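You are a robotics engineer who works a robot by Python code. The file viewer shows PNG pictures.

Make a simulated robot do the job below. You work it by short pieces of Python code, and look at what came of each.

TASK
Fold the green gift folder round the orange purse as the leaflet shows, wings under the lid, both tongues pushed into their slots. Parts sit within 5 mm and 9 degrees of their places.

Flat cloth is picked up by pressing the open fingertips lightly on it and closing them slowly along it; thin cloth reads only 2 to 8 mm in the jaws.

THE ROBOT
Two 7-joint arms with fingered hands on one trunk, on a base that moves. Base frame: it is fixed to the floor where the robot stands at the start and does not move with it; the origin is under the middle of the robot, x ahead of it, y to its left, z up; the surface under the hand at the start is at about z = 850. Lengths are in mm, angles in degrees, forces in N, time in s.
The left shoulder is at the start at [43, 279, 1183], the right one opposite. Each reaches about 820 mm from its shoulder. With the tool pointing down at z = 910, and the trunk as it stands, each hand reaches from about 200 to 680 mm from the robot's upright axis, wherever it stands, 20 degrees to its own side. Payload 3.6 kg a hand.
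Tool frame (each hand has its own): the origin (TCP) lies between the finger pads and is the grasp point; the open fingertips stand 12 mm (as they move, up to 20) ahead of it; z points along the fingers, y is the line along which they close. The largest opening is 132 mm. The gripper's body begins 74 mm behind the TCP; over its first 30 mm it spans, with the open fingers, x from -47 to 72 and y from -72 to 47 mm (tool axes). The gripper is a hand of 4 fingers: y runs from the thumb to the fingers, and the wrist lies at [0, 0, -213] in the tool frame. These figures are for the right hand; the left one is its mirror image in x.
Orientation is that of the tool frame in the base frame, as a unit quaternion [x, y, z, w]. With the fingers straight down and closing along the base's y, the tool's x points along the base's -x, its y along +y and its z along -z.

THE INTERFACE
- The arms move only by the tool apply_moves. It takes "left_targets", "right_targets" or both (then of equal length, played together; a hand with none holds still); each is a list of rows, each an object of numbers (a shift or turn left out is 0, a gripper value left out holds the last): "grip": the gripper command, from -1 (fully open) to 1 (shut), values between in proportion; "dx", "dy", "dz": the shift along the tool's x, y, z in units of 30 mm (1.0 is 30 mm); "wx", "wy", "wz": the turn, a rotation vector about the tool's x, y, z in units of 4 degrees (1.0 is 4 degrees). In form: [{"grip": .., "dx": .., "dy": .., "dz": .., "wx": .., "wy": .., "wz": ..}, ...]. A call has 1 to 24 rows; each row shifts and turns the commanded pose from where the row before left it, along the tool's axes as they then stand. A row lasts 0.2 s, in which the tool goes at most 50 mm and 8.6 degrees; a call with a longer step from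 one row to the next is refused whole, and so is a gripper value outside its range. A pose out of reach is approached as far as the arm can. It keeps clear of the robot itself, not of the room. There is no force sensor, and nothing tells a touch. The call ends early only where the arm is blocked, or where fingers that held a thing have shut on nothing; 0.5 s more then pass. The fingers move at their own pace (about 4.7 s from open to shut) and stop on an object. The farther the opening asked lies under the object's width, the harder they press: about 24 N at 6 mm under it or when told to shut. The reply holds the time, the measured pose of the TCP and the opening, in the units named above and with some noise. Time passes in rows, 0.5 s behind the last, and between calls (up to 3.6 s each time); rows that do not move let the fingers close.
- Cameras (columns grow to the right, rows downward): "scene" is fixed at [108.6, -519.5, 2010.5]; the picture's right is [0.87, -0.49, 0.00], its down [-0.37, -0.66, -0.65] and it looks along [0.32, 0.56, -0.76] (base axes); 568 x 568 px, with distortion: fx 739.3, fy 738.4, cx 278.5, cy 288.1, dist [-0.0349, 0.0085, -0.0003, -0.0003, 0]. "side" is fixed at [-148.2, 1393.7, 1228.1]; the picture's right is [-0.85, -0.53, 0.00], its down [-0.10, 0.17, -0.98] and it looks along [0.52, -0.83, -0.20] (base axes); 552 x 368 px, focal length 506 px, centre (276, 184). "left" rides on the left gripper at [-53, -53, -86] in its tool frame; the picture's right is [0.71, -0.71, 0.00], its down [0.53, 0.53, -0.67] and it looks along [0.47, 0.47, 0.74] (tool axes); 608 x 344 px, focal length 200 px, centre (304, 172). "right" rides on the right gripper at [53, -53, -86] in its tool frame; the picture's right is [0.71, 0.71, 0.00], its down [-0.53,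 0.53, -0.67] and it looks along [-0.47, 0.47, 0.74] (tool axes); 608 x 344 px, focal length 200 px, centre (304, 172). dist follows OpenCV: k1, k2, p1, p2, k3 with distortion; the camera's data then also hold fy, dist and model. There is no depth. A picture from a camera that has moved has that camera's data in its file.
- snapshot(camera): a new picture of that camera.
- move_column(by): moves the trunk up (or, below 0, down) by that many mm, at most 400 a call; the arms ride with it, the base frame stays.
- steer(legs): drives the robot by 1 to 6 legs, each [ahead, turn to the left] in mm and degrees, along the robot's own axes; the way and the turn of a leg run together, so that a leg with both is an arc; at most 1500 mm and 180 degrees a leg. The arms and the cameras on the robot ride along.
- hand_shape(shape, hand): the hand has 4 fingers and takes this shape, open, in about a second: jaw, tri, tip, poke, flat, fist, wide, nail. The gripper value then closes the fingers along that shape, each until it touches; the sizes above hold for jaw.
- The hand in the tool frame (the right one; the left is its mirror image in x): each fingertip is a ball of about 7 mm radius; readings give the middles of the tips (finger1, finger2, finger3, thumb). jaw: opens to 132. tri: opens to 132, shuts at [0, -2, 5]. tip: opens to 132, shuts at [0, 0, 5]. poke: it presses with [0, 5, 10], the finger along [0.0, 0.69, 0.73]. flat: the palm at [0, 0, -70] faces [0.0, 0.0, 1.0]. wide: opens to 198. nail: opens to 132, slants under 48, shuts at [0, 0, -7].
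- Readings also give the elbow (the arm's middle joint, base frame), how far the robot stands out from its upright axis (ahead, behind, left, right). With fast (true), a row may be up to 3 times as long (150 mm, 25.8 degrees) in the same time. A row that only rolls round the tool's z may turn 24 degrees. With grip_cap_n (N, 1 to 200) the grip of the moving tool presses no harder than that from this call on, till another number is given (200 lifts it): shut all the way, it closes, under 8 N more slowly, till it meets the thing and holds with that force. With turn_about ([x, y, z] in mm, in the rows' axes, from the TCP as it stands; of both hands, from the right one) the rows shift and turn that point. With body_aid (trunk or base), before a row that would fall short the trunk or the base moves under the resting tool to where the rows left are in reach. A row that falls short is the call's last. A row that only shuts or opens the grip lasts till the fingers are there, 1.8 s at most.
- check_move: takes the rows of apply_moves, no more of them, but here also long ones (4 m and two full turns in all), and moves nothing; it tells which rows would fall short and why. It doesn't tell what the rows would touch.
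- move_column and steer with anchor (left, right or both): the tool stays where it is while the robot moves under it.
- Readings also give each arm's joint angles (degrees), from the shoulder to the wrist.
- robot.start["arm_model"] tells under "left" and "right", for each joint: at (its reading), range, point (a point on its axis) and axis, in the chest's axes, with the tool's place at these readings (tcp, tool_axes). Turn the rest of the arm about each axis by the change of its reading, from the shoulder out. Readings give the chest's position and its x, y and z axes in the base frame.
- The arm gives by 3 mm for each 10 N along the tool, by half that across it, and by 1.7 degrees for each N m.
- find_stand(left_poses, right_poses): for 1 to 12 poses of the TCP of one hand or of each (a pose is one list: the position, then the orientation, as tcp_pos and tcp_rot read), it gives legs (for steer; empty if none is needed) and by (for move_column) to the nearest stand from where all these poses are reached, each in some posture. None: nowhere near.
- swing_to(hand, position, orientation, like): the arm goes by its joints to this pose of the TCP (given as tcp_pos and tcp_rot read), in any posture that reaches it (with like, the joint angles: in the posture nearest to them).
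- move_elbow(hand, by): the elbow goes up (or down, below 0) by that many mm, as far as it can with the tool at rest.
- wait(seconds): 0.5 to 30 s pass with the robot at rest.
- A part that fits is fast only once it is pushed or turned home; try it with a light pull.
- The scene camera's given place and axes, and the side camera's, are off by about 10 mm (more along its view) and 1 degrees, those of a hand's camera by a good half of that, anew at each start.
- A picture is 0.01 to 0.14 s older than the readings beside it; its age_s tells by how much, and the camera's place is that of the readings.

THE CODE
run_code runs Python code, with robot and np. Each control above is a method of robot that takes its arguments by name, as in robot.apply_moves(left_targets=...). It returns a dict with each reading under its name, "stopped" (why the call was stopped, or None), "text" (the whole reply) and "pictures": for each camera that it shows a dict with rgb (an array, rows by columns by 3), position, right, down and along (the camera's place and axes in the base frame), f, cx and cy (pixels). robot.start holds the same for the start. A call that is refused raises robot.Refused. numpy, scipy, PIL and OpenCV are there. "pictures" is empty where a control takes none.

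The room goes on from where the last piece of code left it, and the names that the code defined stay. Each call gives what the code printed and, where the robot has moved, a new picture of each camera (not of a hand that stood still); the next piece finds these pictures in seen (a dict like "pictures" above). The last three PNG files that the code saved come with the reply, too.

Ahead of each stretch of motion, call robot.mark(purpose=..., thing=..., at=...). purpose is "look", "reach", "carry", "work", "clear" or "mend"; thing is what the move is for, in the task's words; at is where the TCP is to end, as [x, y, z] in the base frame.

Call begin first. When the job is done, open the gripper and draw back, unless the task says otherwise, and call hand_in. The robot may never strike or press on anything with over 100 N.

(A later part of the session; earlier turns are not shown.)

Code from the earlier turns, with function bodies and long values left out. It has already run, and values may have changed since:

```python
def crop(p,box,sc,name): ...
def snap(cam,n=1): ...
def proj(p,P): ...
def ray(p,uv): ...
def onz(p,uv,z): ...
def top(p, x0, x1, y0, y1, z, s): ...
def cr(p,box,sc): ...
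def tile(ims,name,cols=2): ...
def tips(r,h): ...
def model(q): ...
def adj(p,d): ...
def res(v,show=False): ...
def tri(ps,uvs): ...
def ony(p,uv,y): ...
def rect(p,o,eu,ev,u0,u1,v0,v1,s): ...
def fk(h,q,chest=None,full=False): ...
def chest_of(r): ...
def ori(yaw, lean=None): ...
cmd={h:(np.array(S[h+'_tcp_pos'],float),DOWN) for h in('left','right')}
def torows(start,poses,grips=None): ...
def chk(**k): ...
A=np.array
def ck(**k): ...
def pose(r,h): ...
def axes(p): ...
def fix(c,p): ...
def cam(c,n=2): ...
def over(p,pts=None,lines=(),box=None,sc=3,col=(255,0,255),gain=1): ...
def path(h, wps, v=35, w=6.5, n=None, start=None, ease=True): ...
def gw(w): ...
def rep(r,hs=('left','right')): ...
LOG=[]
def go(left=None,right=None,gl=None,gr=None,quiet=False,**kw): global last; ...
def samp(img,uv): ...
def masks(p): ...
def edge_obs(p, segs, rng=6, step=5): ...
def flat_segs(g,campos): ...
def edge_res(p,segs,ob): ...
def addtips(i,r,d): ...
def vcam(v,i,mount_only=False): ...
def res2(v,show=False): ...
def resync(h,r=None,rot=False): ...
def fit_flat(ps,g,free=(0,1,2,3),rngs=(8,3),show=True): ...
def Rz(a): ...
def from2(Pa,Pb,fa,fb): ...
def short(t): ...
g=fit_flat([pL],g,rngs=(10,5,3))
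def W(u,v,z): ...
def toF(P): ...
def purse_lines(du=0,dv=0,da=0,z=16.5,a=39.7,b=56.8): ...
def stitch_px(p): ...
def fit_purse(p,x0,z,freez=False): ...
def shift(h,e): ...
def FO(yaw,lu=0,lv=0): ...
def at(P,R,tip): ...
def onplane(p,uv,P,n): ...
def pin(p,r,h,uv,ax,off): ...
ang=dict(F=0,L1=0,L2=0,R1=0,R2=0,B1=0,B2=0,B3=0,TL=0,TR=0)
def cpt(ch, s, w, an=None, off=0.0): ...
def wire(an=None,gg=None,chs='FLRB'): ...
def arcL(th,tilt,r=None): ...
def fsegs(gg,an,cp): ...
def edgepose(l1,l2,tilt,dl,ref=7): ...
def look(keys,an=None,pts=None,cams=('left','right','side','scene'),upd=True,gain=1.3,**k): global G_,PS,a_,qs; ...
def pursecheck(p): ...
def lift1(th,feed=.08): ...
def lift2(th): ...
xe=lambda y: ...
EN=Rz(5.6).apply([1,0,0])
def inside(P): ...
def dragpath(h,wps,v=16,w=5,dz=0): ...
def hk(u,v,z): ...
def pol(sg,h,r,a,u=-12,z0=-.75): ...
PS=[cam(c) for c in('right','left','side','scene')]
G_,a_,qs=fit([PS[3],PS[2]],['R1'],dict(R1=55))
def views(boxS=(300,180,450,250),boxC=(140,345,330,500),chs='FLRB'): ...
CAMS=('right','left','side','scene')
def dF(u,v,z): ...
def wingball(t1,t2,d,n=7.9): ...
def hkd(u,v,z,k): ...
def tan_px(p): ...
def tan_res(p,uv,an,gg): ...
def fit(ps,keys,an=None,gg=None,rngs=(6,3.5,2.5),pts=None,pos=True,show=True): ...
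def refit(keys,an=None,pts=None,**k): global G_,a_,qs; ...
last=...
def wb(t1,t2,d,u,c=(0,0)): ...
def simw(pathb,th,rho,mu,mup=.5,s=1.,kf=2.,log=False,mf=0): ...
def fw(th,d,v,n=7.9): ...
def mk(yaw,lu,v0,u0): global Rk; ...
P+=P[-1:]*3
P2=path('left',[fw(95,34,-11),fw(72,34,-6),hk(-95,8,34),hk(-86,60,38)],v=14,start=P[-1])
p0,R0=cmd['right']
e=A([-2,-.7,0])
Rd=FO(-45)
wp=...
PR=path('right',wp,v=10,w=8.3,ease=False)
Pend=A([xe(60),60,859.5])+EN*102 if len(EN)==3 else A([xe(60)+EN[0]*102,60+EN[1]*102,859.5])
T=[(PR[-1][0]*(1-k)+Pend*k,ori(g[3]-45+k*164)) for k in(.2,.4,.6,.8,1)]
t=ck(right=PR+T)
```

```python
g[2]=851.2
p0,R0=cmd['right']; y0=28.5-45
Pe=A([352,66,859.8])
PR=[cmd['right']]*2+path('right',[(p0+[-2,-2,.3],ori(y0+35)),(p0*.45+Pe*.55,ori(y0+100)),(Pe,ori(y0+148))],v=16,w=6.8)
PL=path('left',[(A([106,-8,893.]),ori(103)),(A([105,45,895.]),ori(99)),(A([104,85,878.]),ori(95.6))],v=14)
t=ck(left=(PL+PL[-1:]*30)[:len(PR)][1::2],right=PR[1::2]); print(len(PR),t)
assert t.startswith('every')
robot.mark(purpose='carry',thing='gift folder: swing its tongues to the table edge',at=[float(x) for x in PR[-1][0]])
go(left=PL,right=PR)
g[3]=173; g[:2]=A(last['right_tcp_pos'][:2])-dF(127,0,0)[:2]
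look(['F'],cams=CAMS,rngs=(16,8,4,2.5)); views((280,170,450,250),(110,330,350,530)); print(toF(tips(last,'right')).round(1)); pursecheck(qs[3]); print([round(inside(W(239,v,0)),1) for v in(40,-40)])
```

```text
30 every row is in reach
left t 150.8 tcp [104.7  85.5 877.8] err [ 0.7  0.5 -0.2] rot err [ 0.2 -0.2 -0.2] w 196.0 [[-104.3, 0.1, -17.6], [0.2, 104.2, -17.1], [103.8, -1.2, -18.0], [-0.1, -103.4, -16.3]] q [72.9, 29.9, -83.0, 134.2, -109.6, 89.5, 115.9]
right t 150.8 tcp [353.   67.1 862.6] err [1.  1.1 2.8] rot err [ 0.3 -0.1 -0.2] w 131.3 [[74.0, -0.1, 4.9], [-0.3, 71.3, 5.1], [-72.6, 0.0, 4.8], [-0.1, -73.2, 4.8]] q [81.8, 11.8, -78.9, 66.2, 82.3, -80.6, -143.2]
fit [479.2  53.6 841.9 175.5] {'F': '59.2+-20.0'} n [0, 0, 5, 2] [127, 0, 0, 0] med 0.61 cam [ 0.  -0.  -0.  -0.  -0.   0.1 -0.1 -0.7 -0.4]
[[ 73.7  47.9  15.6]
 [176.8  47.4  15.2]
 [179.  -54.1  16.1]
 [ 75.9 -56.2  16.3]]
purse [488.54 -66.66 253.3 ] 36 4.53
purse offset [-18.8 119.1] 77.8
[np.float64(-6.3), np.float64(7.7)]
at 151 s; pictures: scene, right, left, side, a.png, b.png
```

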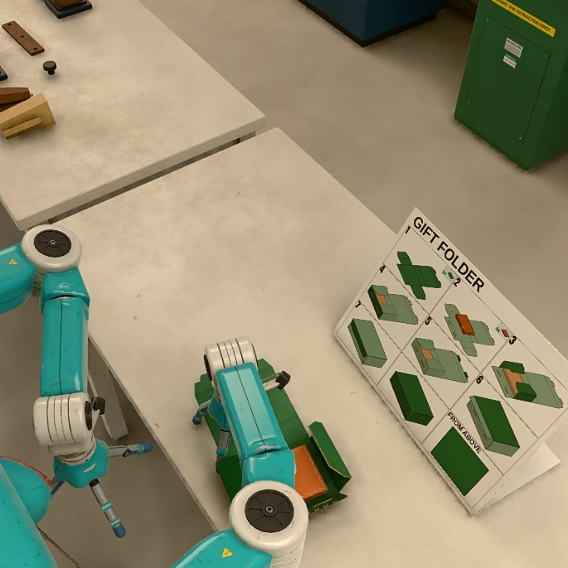

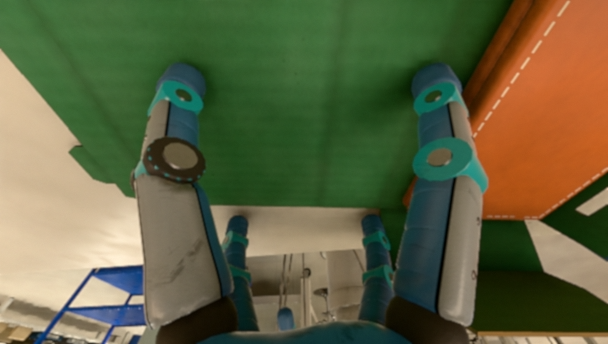

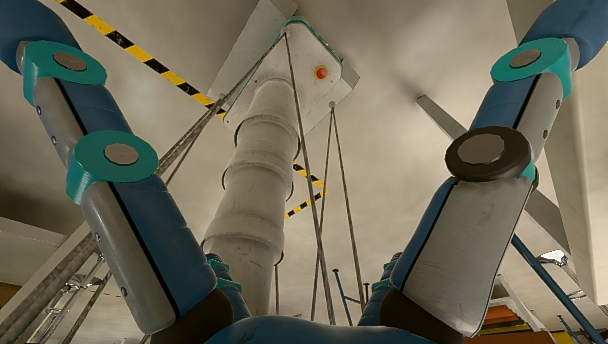

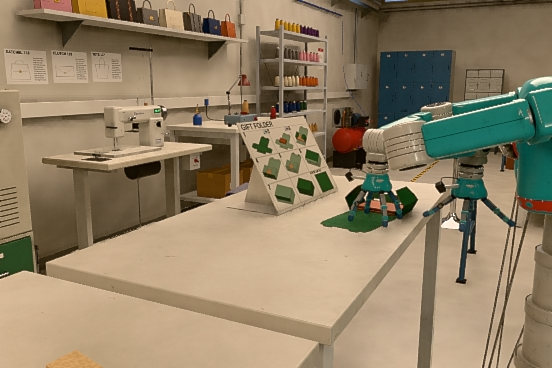

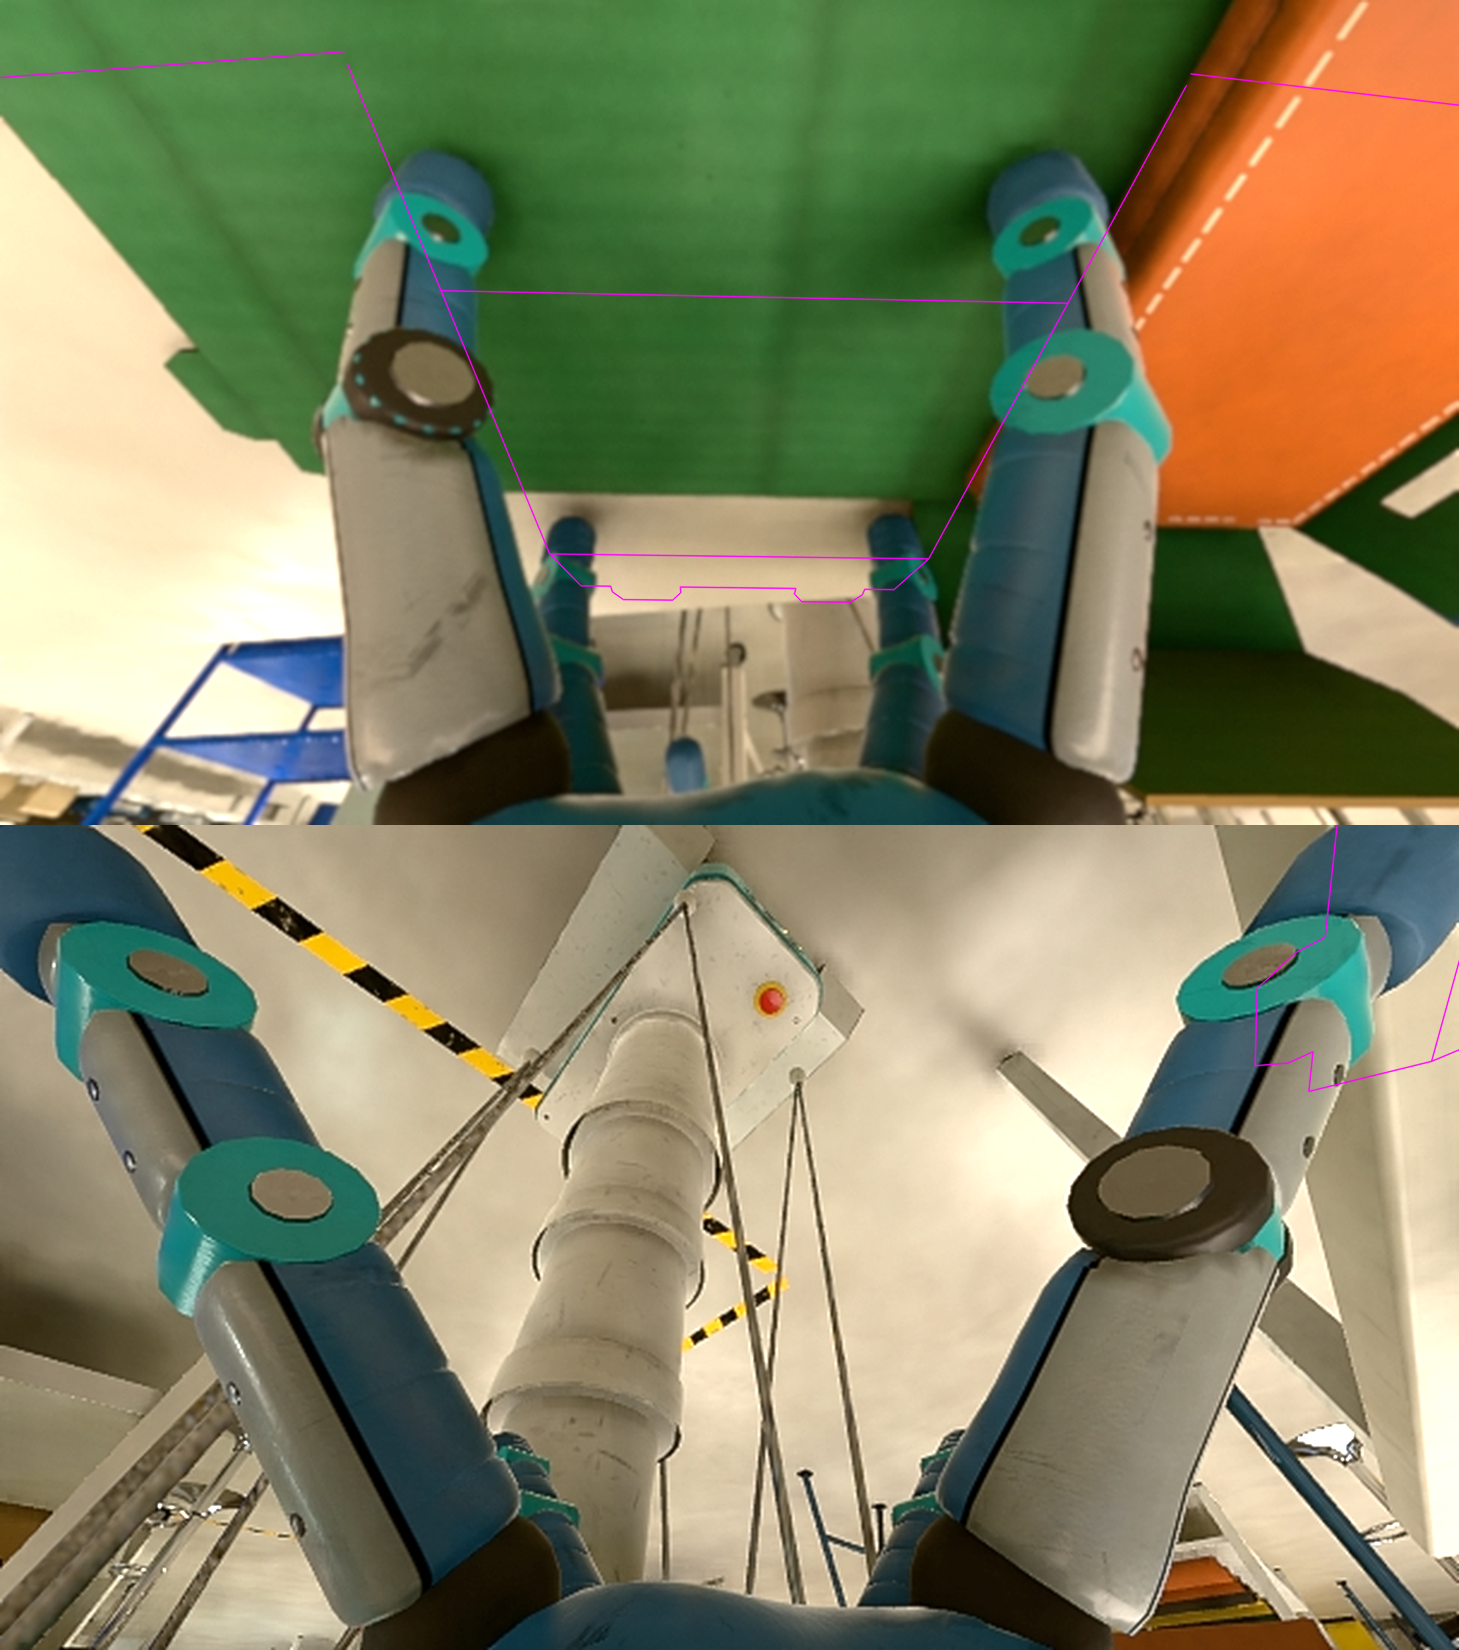

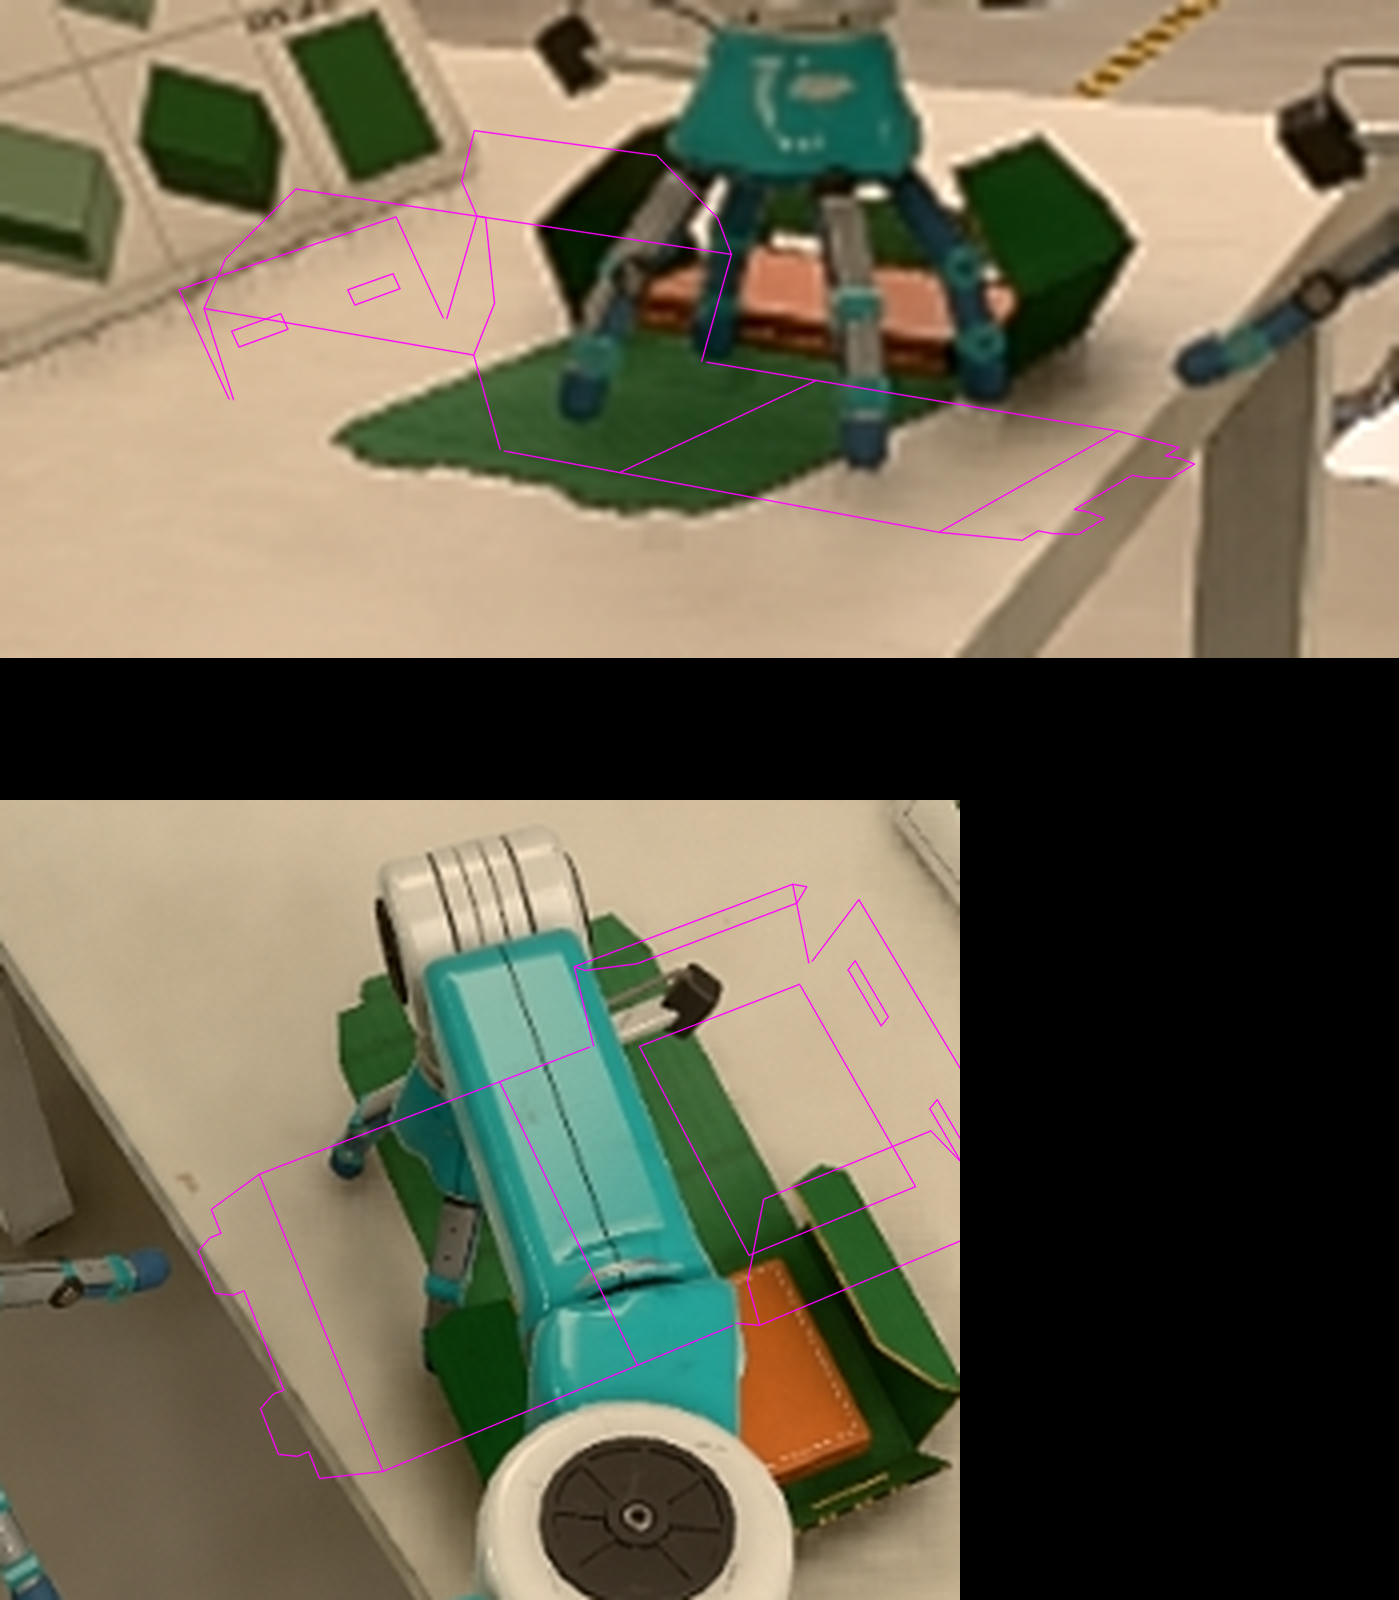

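```python
q=PS[0]; a=onz(q,(912/2.4,500/2.4),851.2); b=onz(q,(505/2.4,491/2.4),851.2); a=np.ravel(a);b=np.ravel(b)
g[2]=851.2; g[3]=np.degrees(np.arctan2(*(b-a)[1::-1])); g[:2]=(a-dF(55,75.4,0))[:2]; print(g[:4]); ang['F']=57
refit(['F','L1','R1'],rngs=(8,4,2.5)); views((280,170,450,250),(150,330,390,530)); print(toF(tips(last,'right')).round(1)); pursecheck(qs[0]); pursecheck(qs[3])
for r,c in LOG:
    yaw=lambda R: round(np.degrees(np.arctan2(*R.apply([0,1,0])[1::-1]))-90)
    print(r['t'],r['left_shape'],r['left_gripper_width'],np.round(r['left_tcp_pos']),yaw(c['left'][1]),'| R',r['right_shape'],r['right_gripper_width'],np.round(r['right_tcp_pos']),yaw(c['right'][1]),'ez',round(r['right_tcp_pos'][2]-c['right'][0][2],1))
```

```text
[381.76176473 -47.20551528 851.2         84.81552601]
fit [382.4 -45.6 851.3  85.1] {'F': '57.0+-0.6', 'L1': '62.8+-0.2', 'R1': '60.8+-0.5'} n [76, 0, 31, 35] [122, 0, 0, 0] med 0.41 cam [ 0.  -0.   0.   1.   0.4  0.5  0.3 -1.2 -0.2]
[[ 58.6 -14.6   6.2]
 [ 58.4  88.5   5.8]
 [159.9  91.4   6.7]
 [162.7 -11.6   6.9]]
purse [378.48 -48.29  84.48] 335 0.4
purse offset [-3.1  3.7] -0.6
purse [379.44 -48.18  83.88] 36 0.46
purse offset [-2.9  2.7] -1.2
4.8 jaw 88.6 [514. 500. 917.] 76 | R jaw 132.2 [406. 134. 915.] 23 ez 0.4
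6.3 jaw 88.6 [518. 501. 867.] 76 | R jaw 132.2 [406. 133. 866.] 23 ez 1.8
8.5 jaw 88.5 [517. 501. 865.] 76 | R jaw 101.2 [406. 134. 866.] 23 ez 2.9
11.2 jaw 85.5 [395. 461. 865.] 37 | R jaw 103.8 [420. -36. 932.] 5 ez 1.6
13.9 jaw 130.8 [483. 505. 867.] 62 | R jaw 103.4 [420. -35. 932.] 5 ez 1.6
14.5 jaw 130.8 [483. 504. 863.] 62 | R jaw 103.4 [420. -36. 932.] 5 ez 1.8
17.3 jaw 131.0 [421. 394. 862.] 20 | R jaw 103.5 [420. -35. 932.] 5 ez 1.8
20.4 jaw 131.3 [412. 171. 861.] 3 | R jaw 103.5 [420. -35. 932.] 5 ez 1.8
25.3 jaw 131.3 [546. 270. 951.] -265 | R jaw 103.6 [420. -35. 932.] 5 ez 1.6
27.8 jaw 131.3 [546. 272. 951.] -265 | R jaw 103.5 [409. 164. 874.] 5 ez 2.7
29.2 jaw 131.3 [546. 272. 951.] -265 | R jaw 103.5 [407. 164. 867.] 4 ez 3.1
30.5 jaw 131.3 [546. 272. 951.] -265 | R jaw 131.4 [407. 164. 867.] 4 ez 2.6
34.9 nail 48.9 [549. 194. 884.] -265 | R jaw 131.9 [418.  68. 875.] 5 ez 0.1
36.6 nail 48.9 [556. 184. 859.] -265 | R jaw 131.8 [420.  63. 871.] 5 ez 2.4
37.1 nail 48.9 [556. 184. 855.] -265 | R jaw 132.0 [420.  63. 871.] 5 ez 2.4
37.6 nail 48.9 [557. 184. 853.] -265 | R jaw 132.1 [420.  63. 871.] 5 ez 2.5
38.1 nail 48.9 [557. 183. 852.] -265 | R jaw 131.8 [420.  63. 871.] 5 ez 2.4
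39.8 nail 48.9 [548. 182. 853.] -265 | R jaw 131.7 [419.  63. 871.] 5 ez 2.4
41.4 nail 49.3 [543. 182. 861.] -265 | R jaw 132.0 [418.  62. 871.] 5 ez 2.5
43.7 nail 49.1 [538. 182. 872.] -264 | R jaw 131.9 [418.  62. 871.] 5 ez 4.1
46.5 nail 48.8 [545. 179. 852.] -264 | R jaw 131.1 [418.  63. 870.] 5 ez 2.8
48.2 nail 49.9 [539. 181. 877.] -264 | R jaw 132.1 [417.  64. 870.] 5 ez 3.0
50.1 nail 49.1 [529. 179. 903.] -264 | R jaw 132.1 [417.  64. 870.] 5 ez 3.1
53.8 nail 48.8 [340. 356. 929.] -228 | R jaw 131.8 [349.  48. 861.] 27 ez 1.6
58.8 nail 48.8 [227. 339. 927.] -228 | R jaw 131.7 [284.  -2. 862.] 26 ez 4.1
62.6 nail 48.8 [ 99. 176. 816.] -221 | R jaw 131.9 [274.  -4. 863.] 26 ez 4.8
64.5 nail 49.2 [118. 175. 865.] -221 | R jaw 131.5 [274.  -4. 863.] 26 ez 5.1
66.7 nail 49.2 [151. 179. 880.] -221 | R jaw 130.9 [276.  -4. 863.] 26 ez 4.9
68.2 nail 49.2 [122. 177. 861.] -221 | R jaw 131.8 [276.  -4. 864.] 26 ez 5.2
69.5 nail 49.2 [109. 176. 833.] -221 | R jaw 131.1 [276.  -4. 863.] 26 ez 4.8
72.2 nail 49.2 [148. 181. 821.] -222 | R jaw 131.7 [378.  10. 872.] 4 ez 4.6
74.3 nail 49.2 [177. 186. 869.] -221 | R jaw 130.2 [379.  10. 871.] 4 ez 3.6
77.8 nail 49.2 [212. 179. 875.] -221 | R jaw 131.6 [380.  11. 870.] 4 ez 5.6
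79.2 nail 49.2 [218. 180. 866.] -221 | R jaw 131.5 [380.  11. 870.] 4 ez 5.5
83.4 nail 49.2 [171. 188. 866.] -221 | R jaw 131.8 [380.  11. 870.] 4 ez 5.6
87.5 nail 49.2 [223. 185. 882.] -221 | R jaw 132.3 [380.  11. 870.] 4 ez 5.8
89.6 nail 49.2 [211. 184. 879.] -221 | R jaw 131.8 [380.  11. 870.] 4 ez 5.6
90.9 nail 49.2 [206. 184. 874.] -221 | R jaw 132.1 [380.  11. 870.] 4 ez 5.8
92.8 nail 49.2 [188. 180. 912.] -221 | R jaw 132.2 [380.  11. 870.] 4 ez 5.9
96.8 nail 49.2 [144. 223. 890.] 73 | R jaw 130.3 [355. -22. 863.] -19 ez 4.2
102.0 nail 49.2 [144. 223. 890.] 73 | R jaw 131.5 [438.  70. 863.] -260 ez 3.5
103.2 nail 49.2 [144. 223. 890.] 73 | R jaw 131.4 [423.  71. 862.] -252 ez 2.9
105.4 nail 49.2 [144. 223. 890.] 73 | R jaw 131.9 [415.  28. 869.] -242 ez 3.8
108.8 wide 196.3 [118. 163. 808.] 73 | R jaw 131.8 [415.  28. 869.] -242 ez 5.6
110.5 wide 194.8 [130. 147. 870.] 73 | R jaw 131.6 [415.  28. 869.] -242 ez 5.5
113.3 wide 196.7 [195.  49. 881.] 73 | R jaw 131.7 [415.  28. 869.] -242 ez 5.6
115.0 wide 195.1 [201.  39. 869.] 73 | R jaw 131.2 [415.  28. 869.] -242 ez 5.4
117.0 wide 196.2 [180.  88. 871.] 73 | R jaw 131.1 [415.  28. 869.] -242 ez 5.3
120.2 wide 196.0 [197.  55. 867.] 73 | R jaw 131.4 [415.  28. 869.] -242 ez 5.5
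122.1 wide 195.9 [195. 163. 916.] -252 | R jaw 131.4 [415.  28. 869.] -242 ez 5.5
124.6 wide 196.5 [253. 117. 896.] -242 | R jaw 131.6 [414.  29. 871.] -242 ez 6.9
127.1 wide 196.6 [242. 137. 886.] -242 | R jaw 131.4 [414.  28. 870.] -242 ez 6.8
128.0 wide 196.6 [238. 145. 886.] -242 | R jaw 131.3 [415.  29. 871.] -242 ez 6.9
131.7 wide 195.7 [128. -61. 810.] -257 | R jaw 131.0 [414.  29. 870.] -242 ez 6.7
133.4 wide 194.5 [142. -64. 856.] -257 | R jaw 131.3 [414.  28. 873.] -242 ez 9.4
135.3 wide 196.0 [168. -58. 869.] -257 | R jaw 131.9 [415.  27. 871.] -242 ez 8.2
137.1 wide 196.0 [175. -55. 867.] -257 | R jaw 131.9 [416.  29. 871.] -242 ez 8.6
139.6 wide 196.0 [108.  -8. 870.] -257 | R jaw 131.9 [416.  29. 871.] -242 ez 8.5
143.8 wide 196.0 [109.  -9. 870.] -257 | R jaw 130.6 [430.  66. 864.] -17 ez 4.4
147.4 wide 196.0 [105.  86. 878.] -264 | R jaw 131.2 [413.  64. 864.] 51 ez 3.9
150.8 wide 196.0 [105.  86. 878.] -264 | R jaw 131.3 [353.  67. 863.] -228 ez 2.8
at 151 s; pictures: a.png, b.png
```

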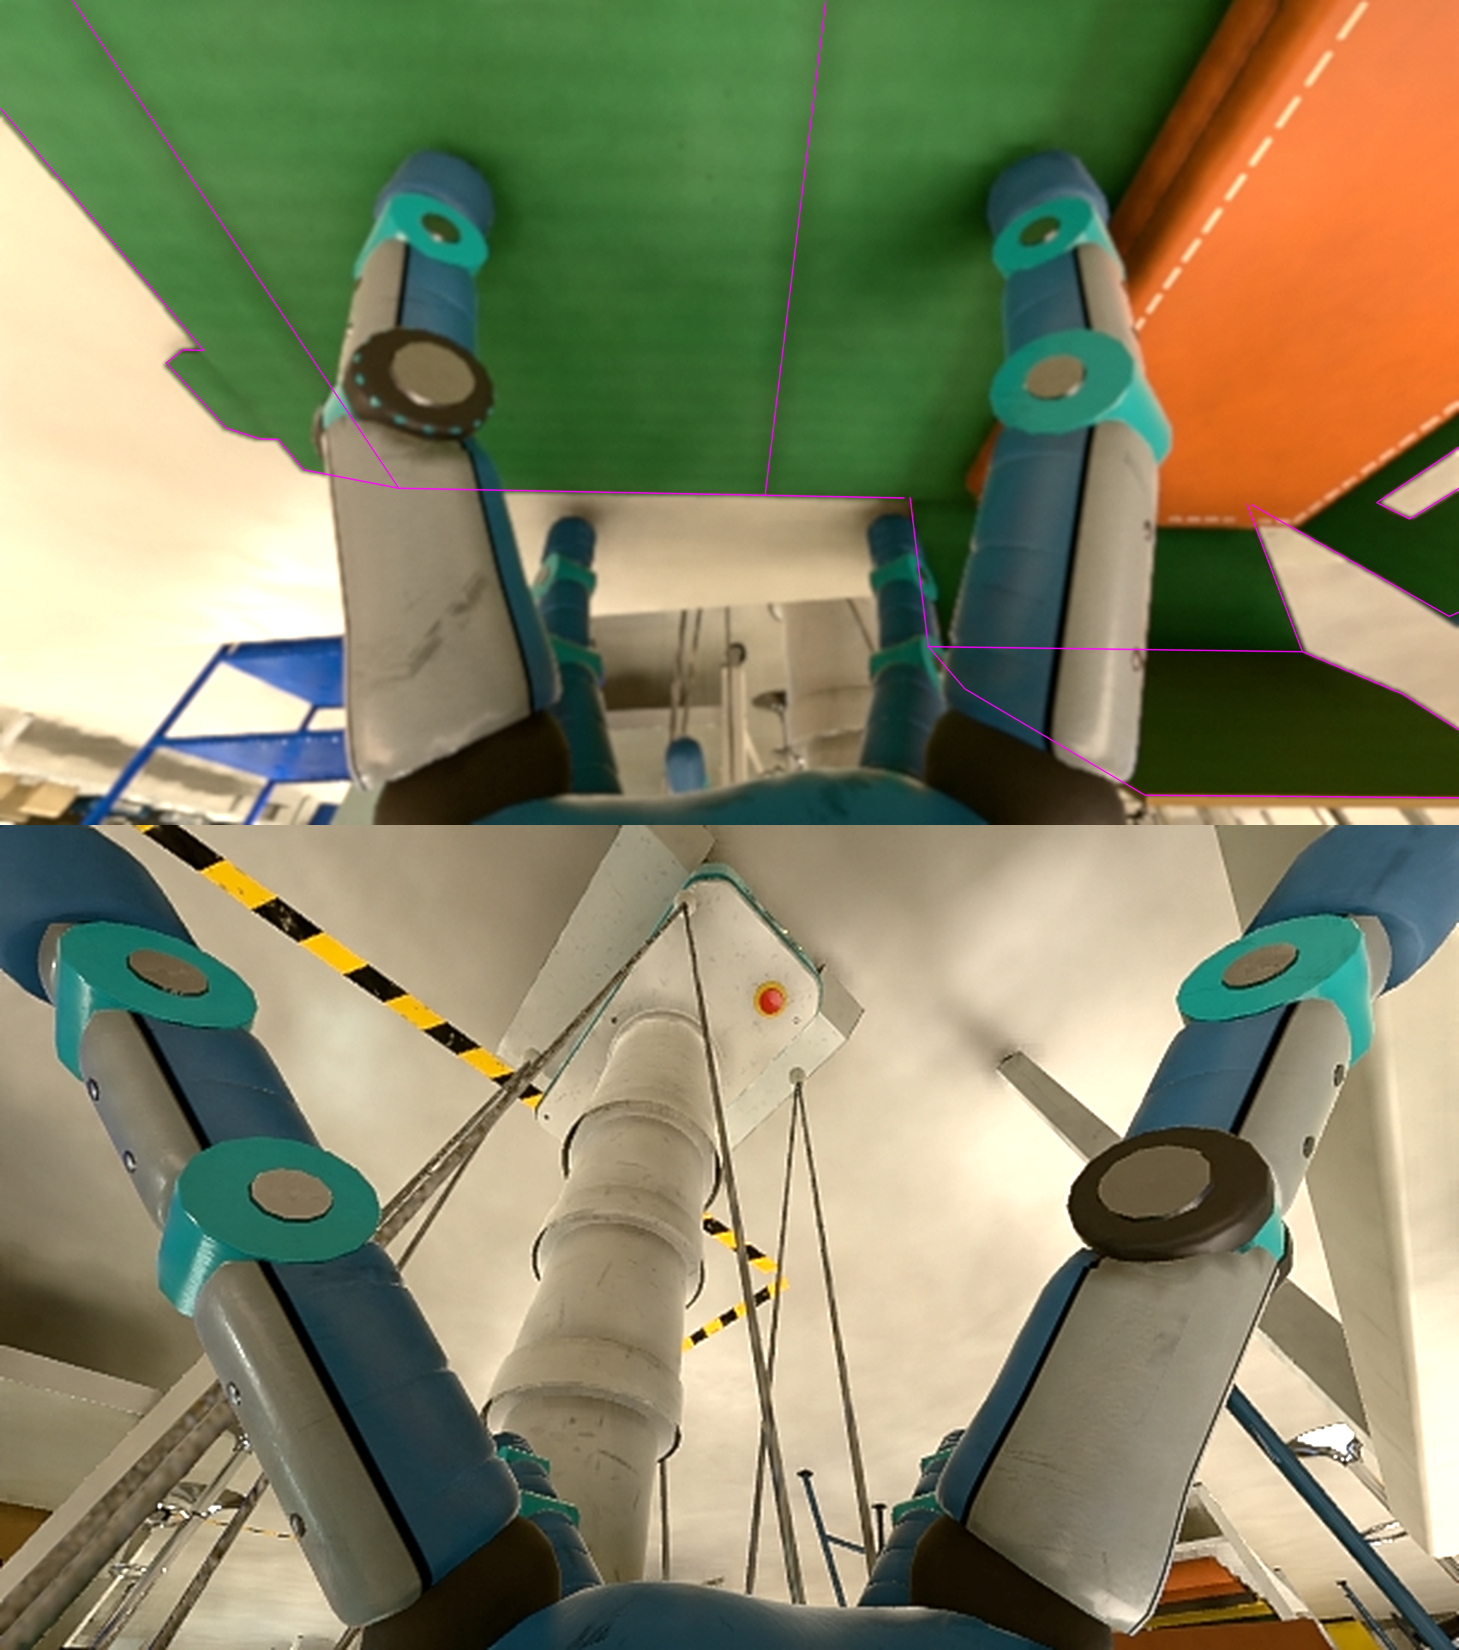

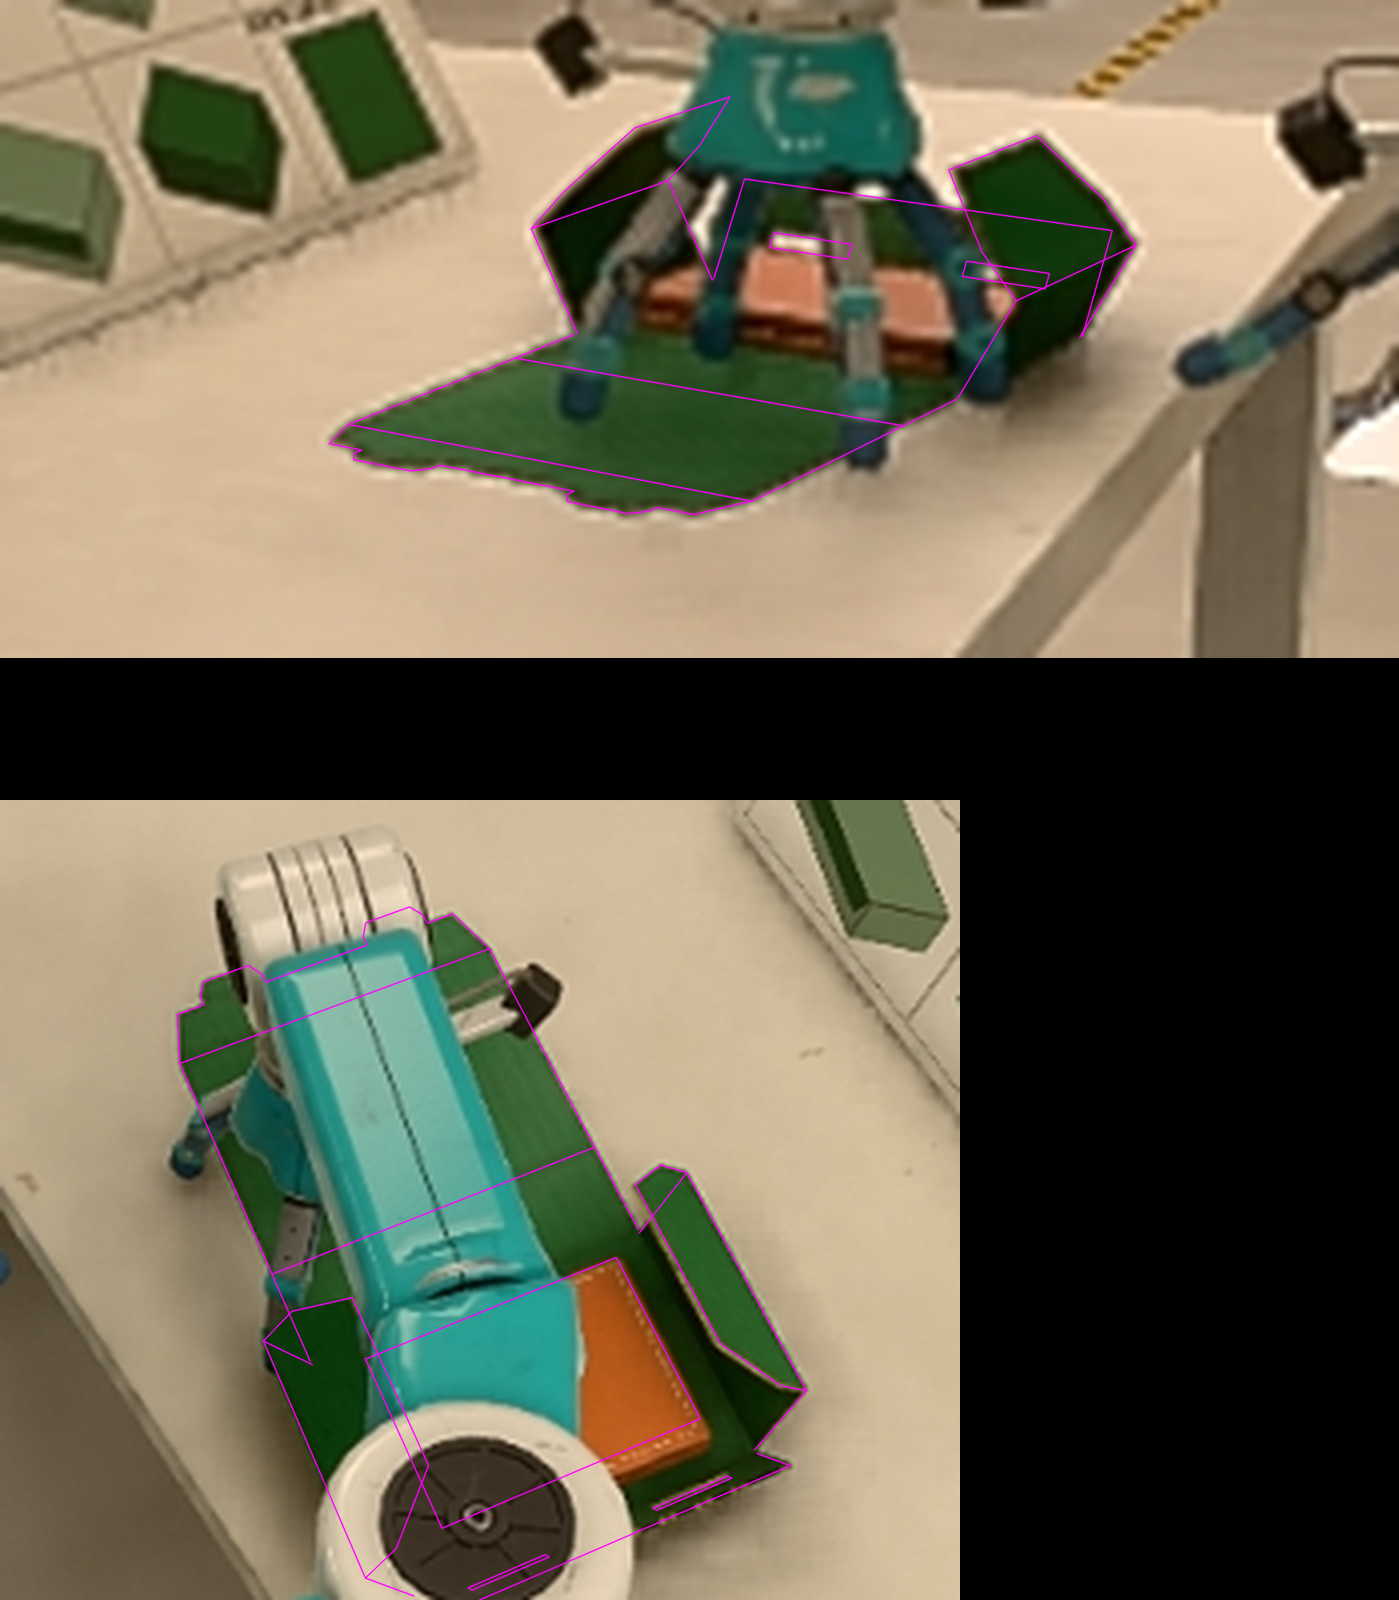

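```python
g[2]=851.2
p0,R0=cmd['right']; e=A([-1.2,-1.5,0])
def mk(u,rel):
    Rd=FO(rel)
    wp=[(p0+dF(2,0,7),R0),(p0+dF(16,-5,19),FO(40)),(W(u-6,12,30)+e,FO(10)),(W(u,0,22)+e,FO(rel+8)),(W(u,0,15)+e,Rd),(W(u,0,8.0)+e,Rd)]
    return path('right',wp,v=10,w=8.3,ease=False)
def swing(p,R,C,a): return (C+Rz(a).apply(p-C),Rz(a)*R)
for u in(151,140):
    PR=mk(u,-73); C=A([418,10,0.])
    t=ck(right=PR+[swing(*PR[-1],C,a) for a in(20,40,60,80,104)]); print(u,len(PR),t)
    if t.startswith('every'): break
if t.startswith('every'):
    robot.mark(purpose='mend',thing='lid of the gift folder',at=[float(x) for x in PR[-1][0]])
    go(right=PR)
    look(['F','L1'],cams=CAMS); print(toF(tips(last,'right')).round(1))
    if abs(toF(tips(last,'right'))[:,1]).max()<74:
        g[2]=851.2; p0,R0=cmd['right']; g0=g[:4].copy()
        PR=path('right',[swing(p0,R0,C,a) for a in(15,30,45)],v=14,w=5)
        robot.mark(purpose='carry',thing='gift folder: swing its tongues to the table edge',at=[float(x) for x in PR[-1][0]])
        go(right=PR)
        g[:3]=C+Rz(43).apply(g0[:3]-C); g[3]=g0[3]+43
        look(['F'],cams=CAMS,rngs=(16,8,4,2.5)); print(toF(tips(last,'right')).round(1))
    views((280,170,450,250),(150,330,390,530))
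```

```text
151 17 every row is in reach
right t 154.7 tcp [396.2 104.5 862.6] err [2.  1.1 3.4] rot err [ 0.  -0.1  0.1] w 131.4 [[73.3, -0.1, 5.1], [-0.4, 72.8, 4.8], [-72.6, 0.0, 4.8], [-0.1, -73.2, 4.8]] q [83.9, -2.7, -72.1, 35.7, 79.4, -81.9, -40.6]
fit [381.7 -47.  851.1  85.3] {'F': '57.1+-1.2', 'L1': '61.9+-1.2'} n [47, 0, 35, 33] [69, 0, 0, 0] med 0.35 cam [-0.   0.  -0.  -0.1 -0.   0.5 -0.5 -2.  -1. ]
[[130.8  68.1   6.3]
 [221.9  18.8   6.7]
 [173.3 -71.4   6.9]
 [ 82.2 -23.4   6.8]]
right t 157.4 tcp [337.7  60.6 862.8] err [2.6 1.4 3.6] rot err [ 0.2 -0.  -0.1] w 130.8 [[73.3, -0.1, 5.1], [-0.4, 72.8, 4.8], [-72.6, 0.0, 4.8], [-0.1, -73.2, 4.8]] q [80.5, 13.8, -78.4, 72.5, 80.7, -81.5, -64.8]
fit [429.  -60.3 852.4 127.3] {'F': '57.2+-0.5'} n [45, 0, 25, 53] [43, 0, 0, 0] med 0.33 cam [ 0.  -0.  -0.   0.3 -0.2  1.6 -0.7 -1.8 -0.5]
[[126.8  68.3   5.1]
 [220.2  23.4   5.7]
 [176.  -69.    5.8]
 [ 82.6 -25.4   5.6]]
at 157 s; pictures: scene, right, side, a.png, b.png
```

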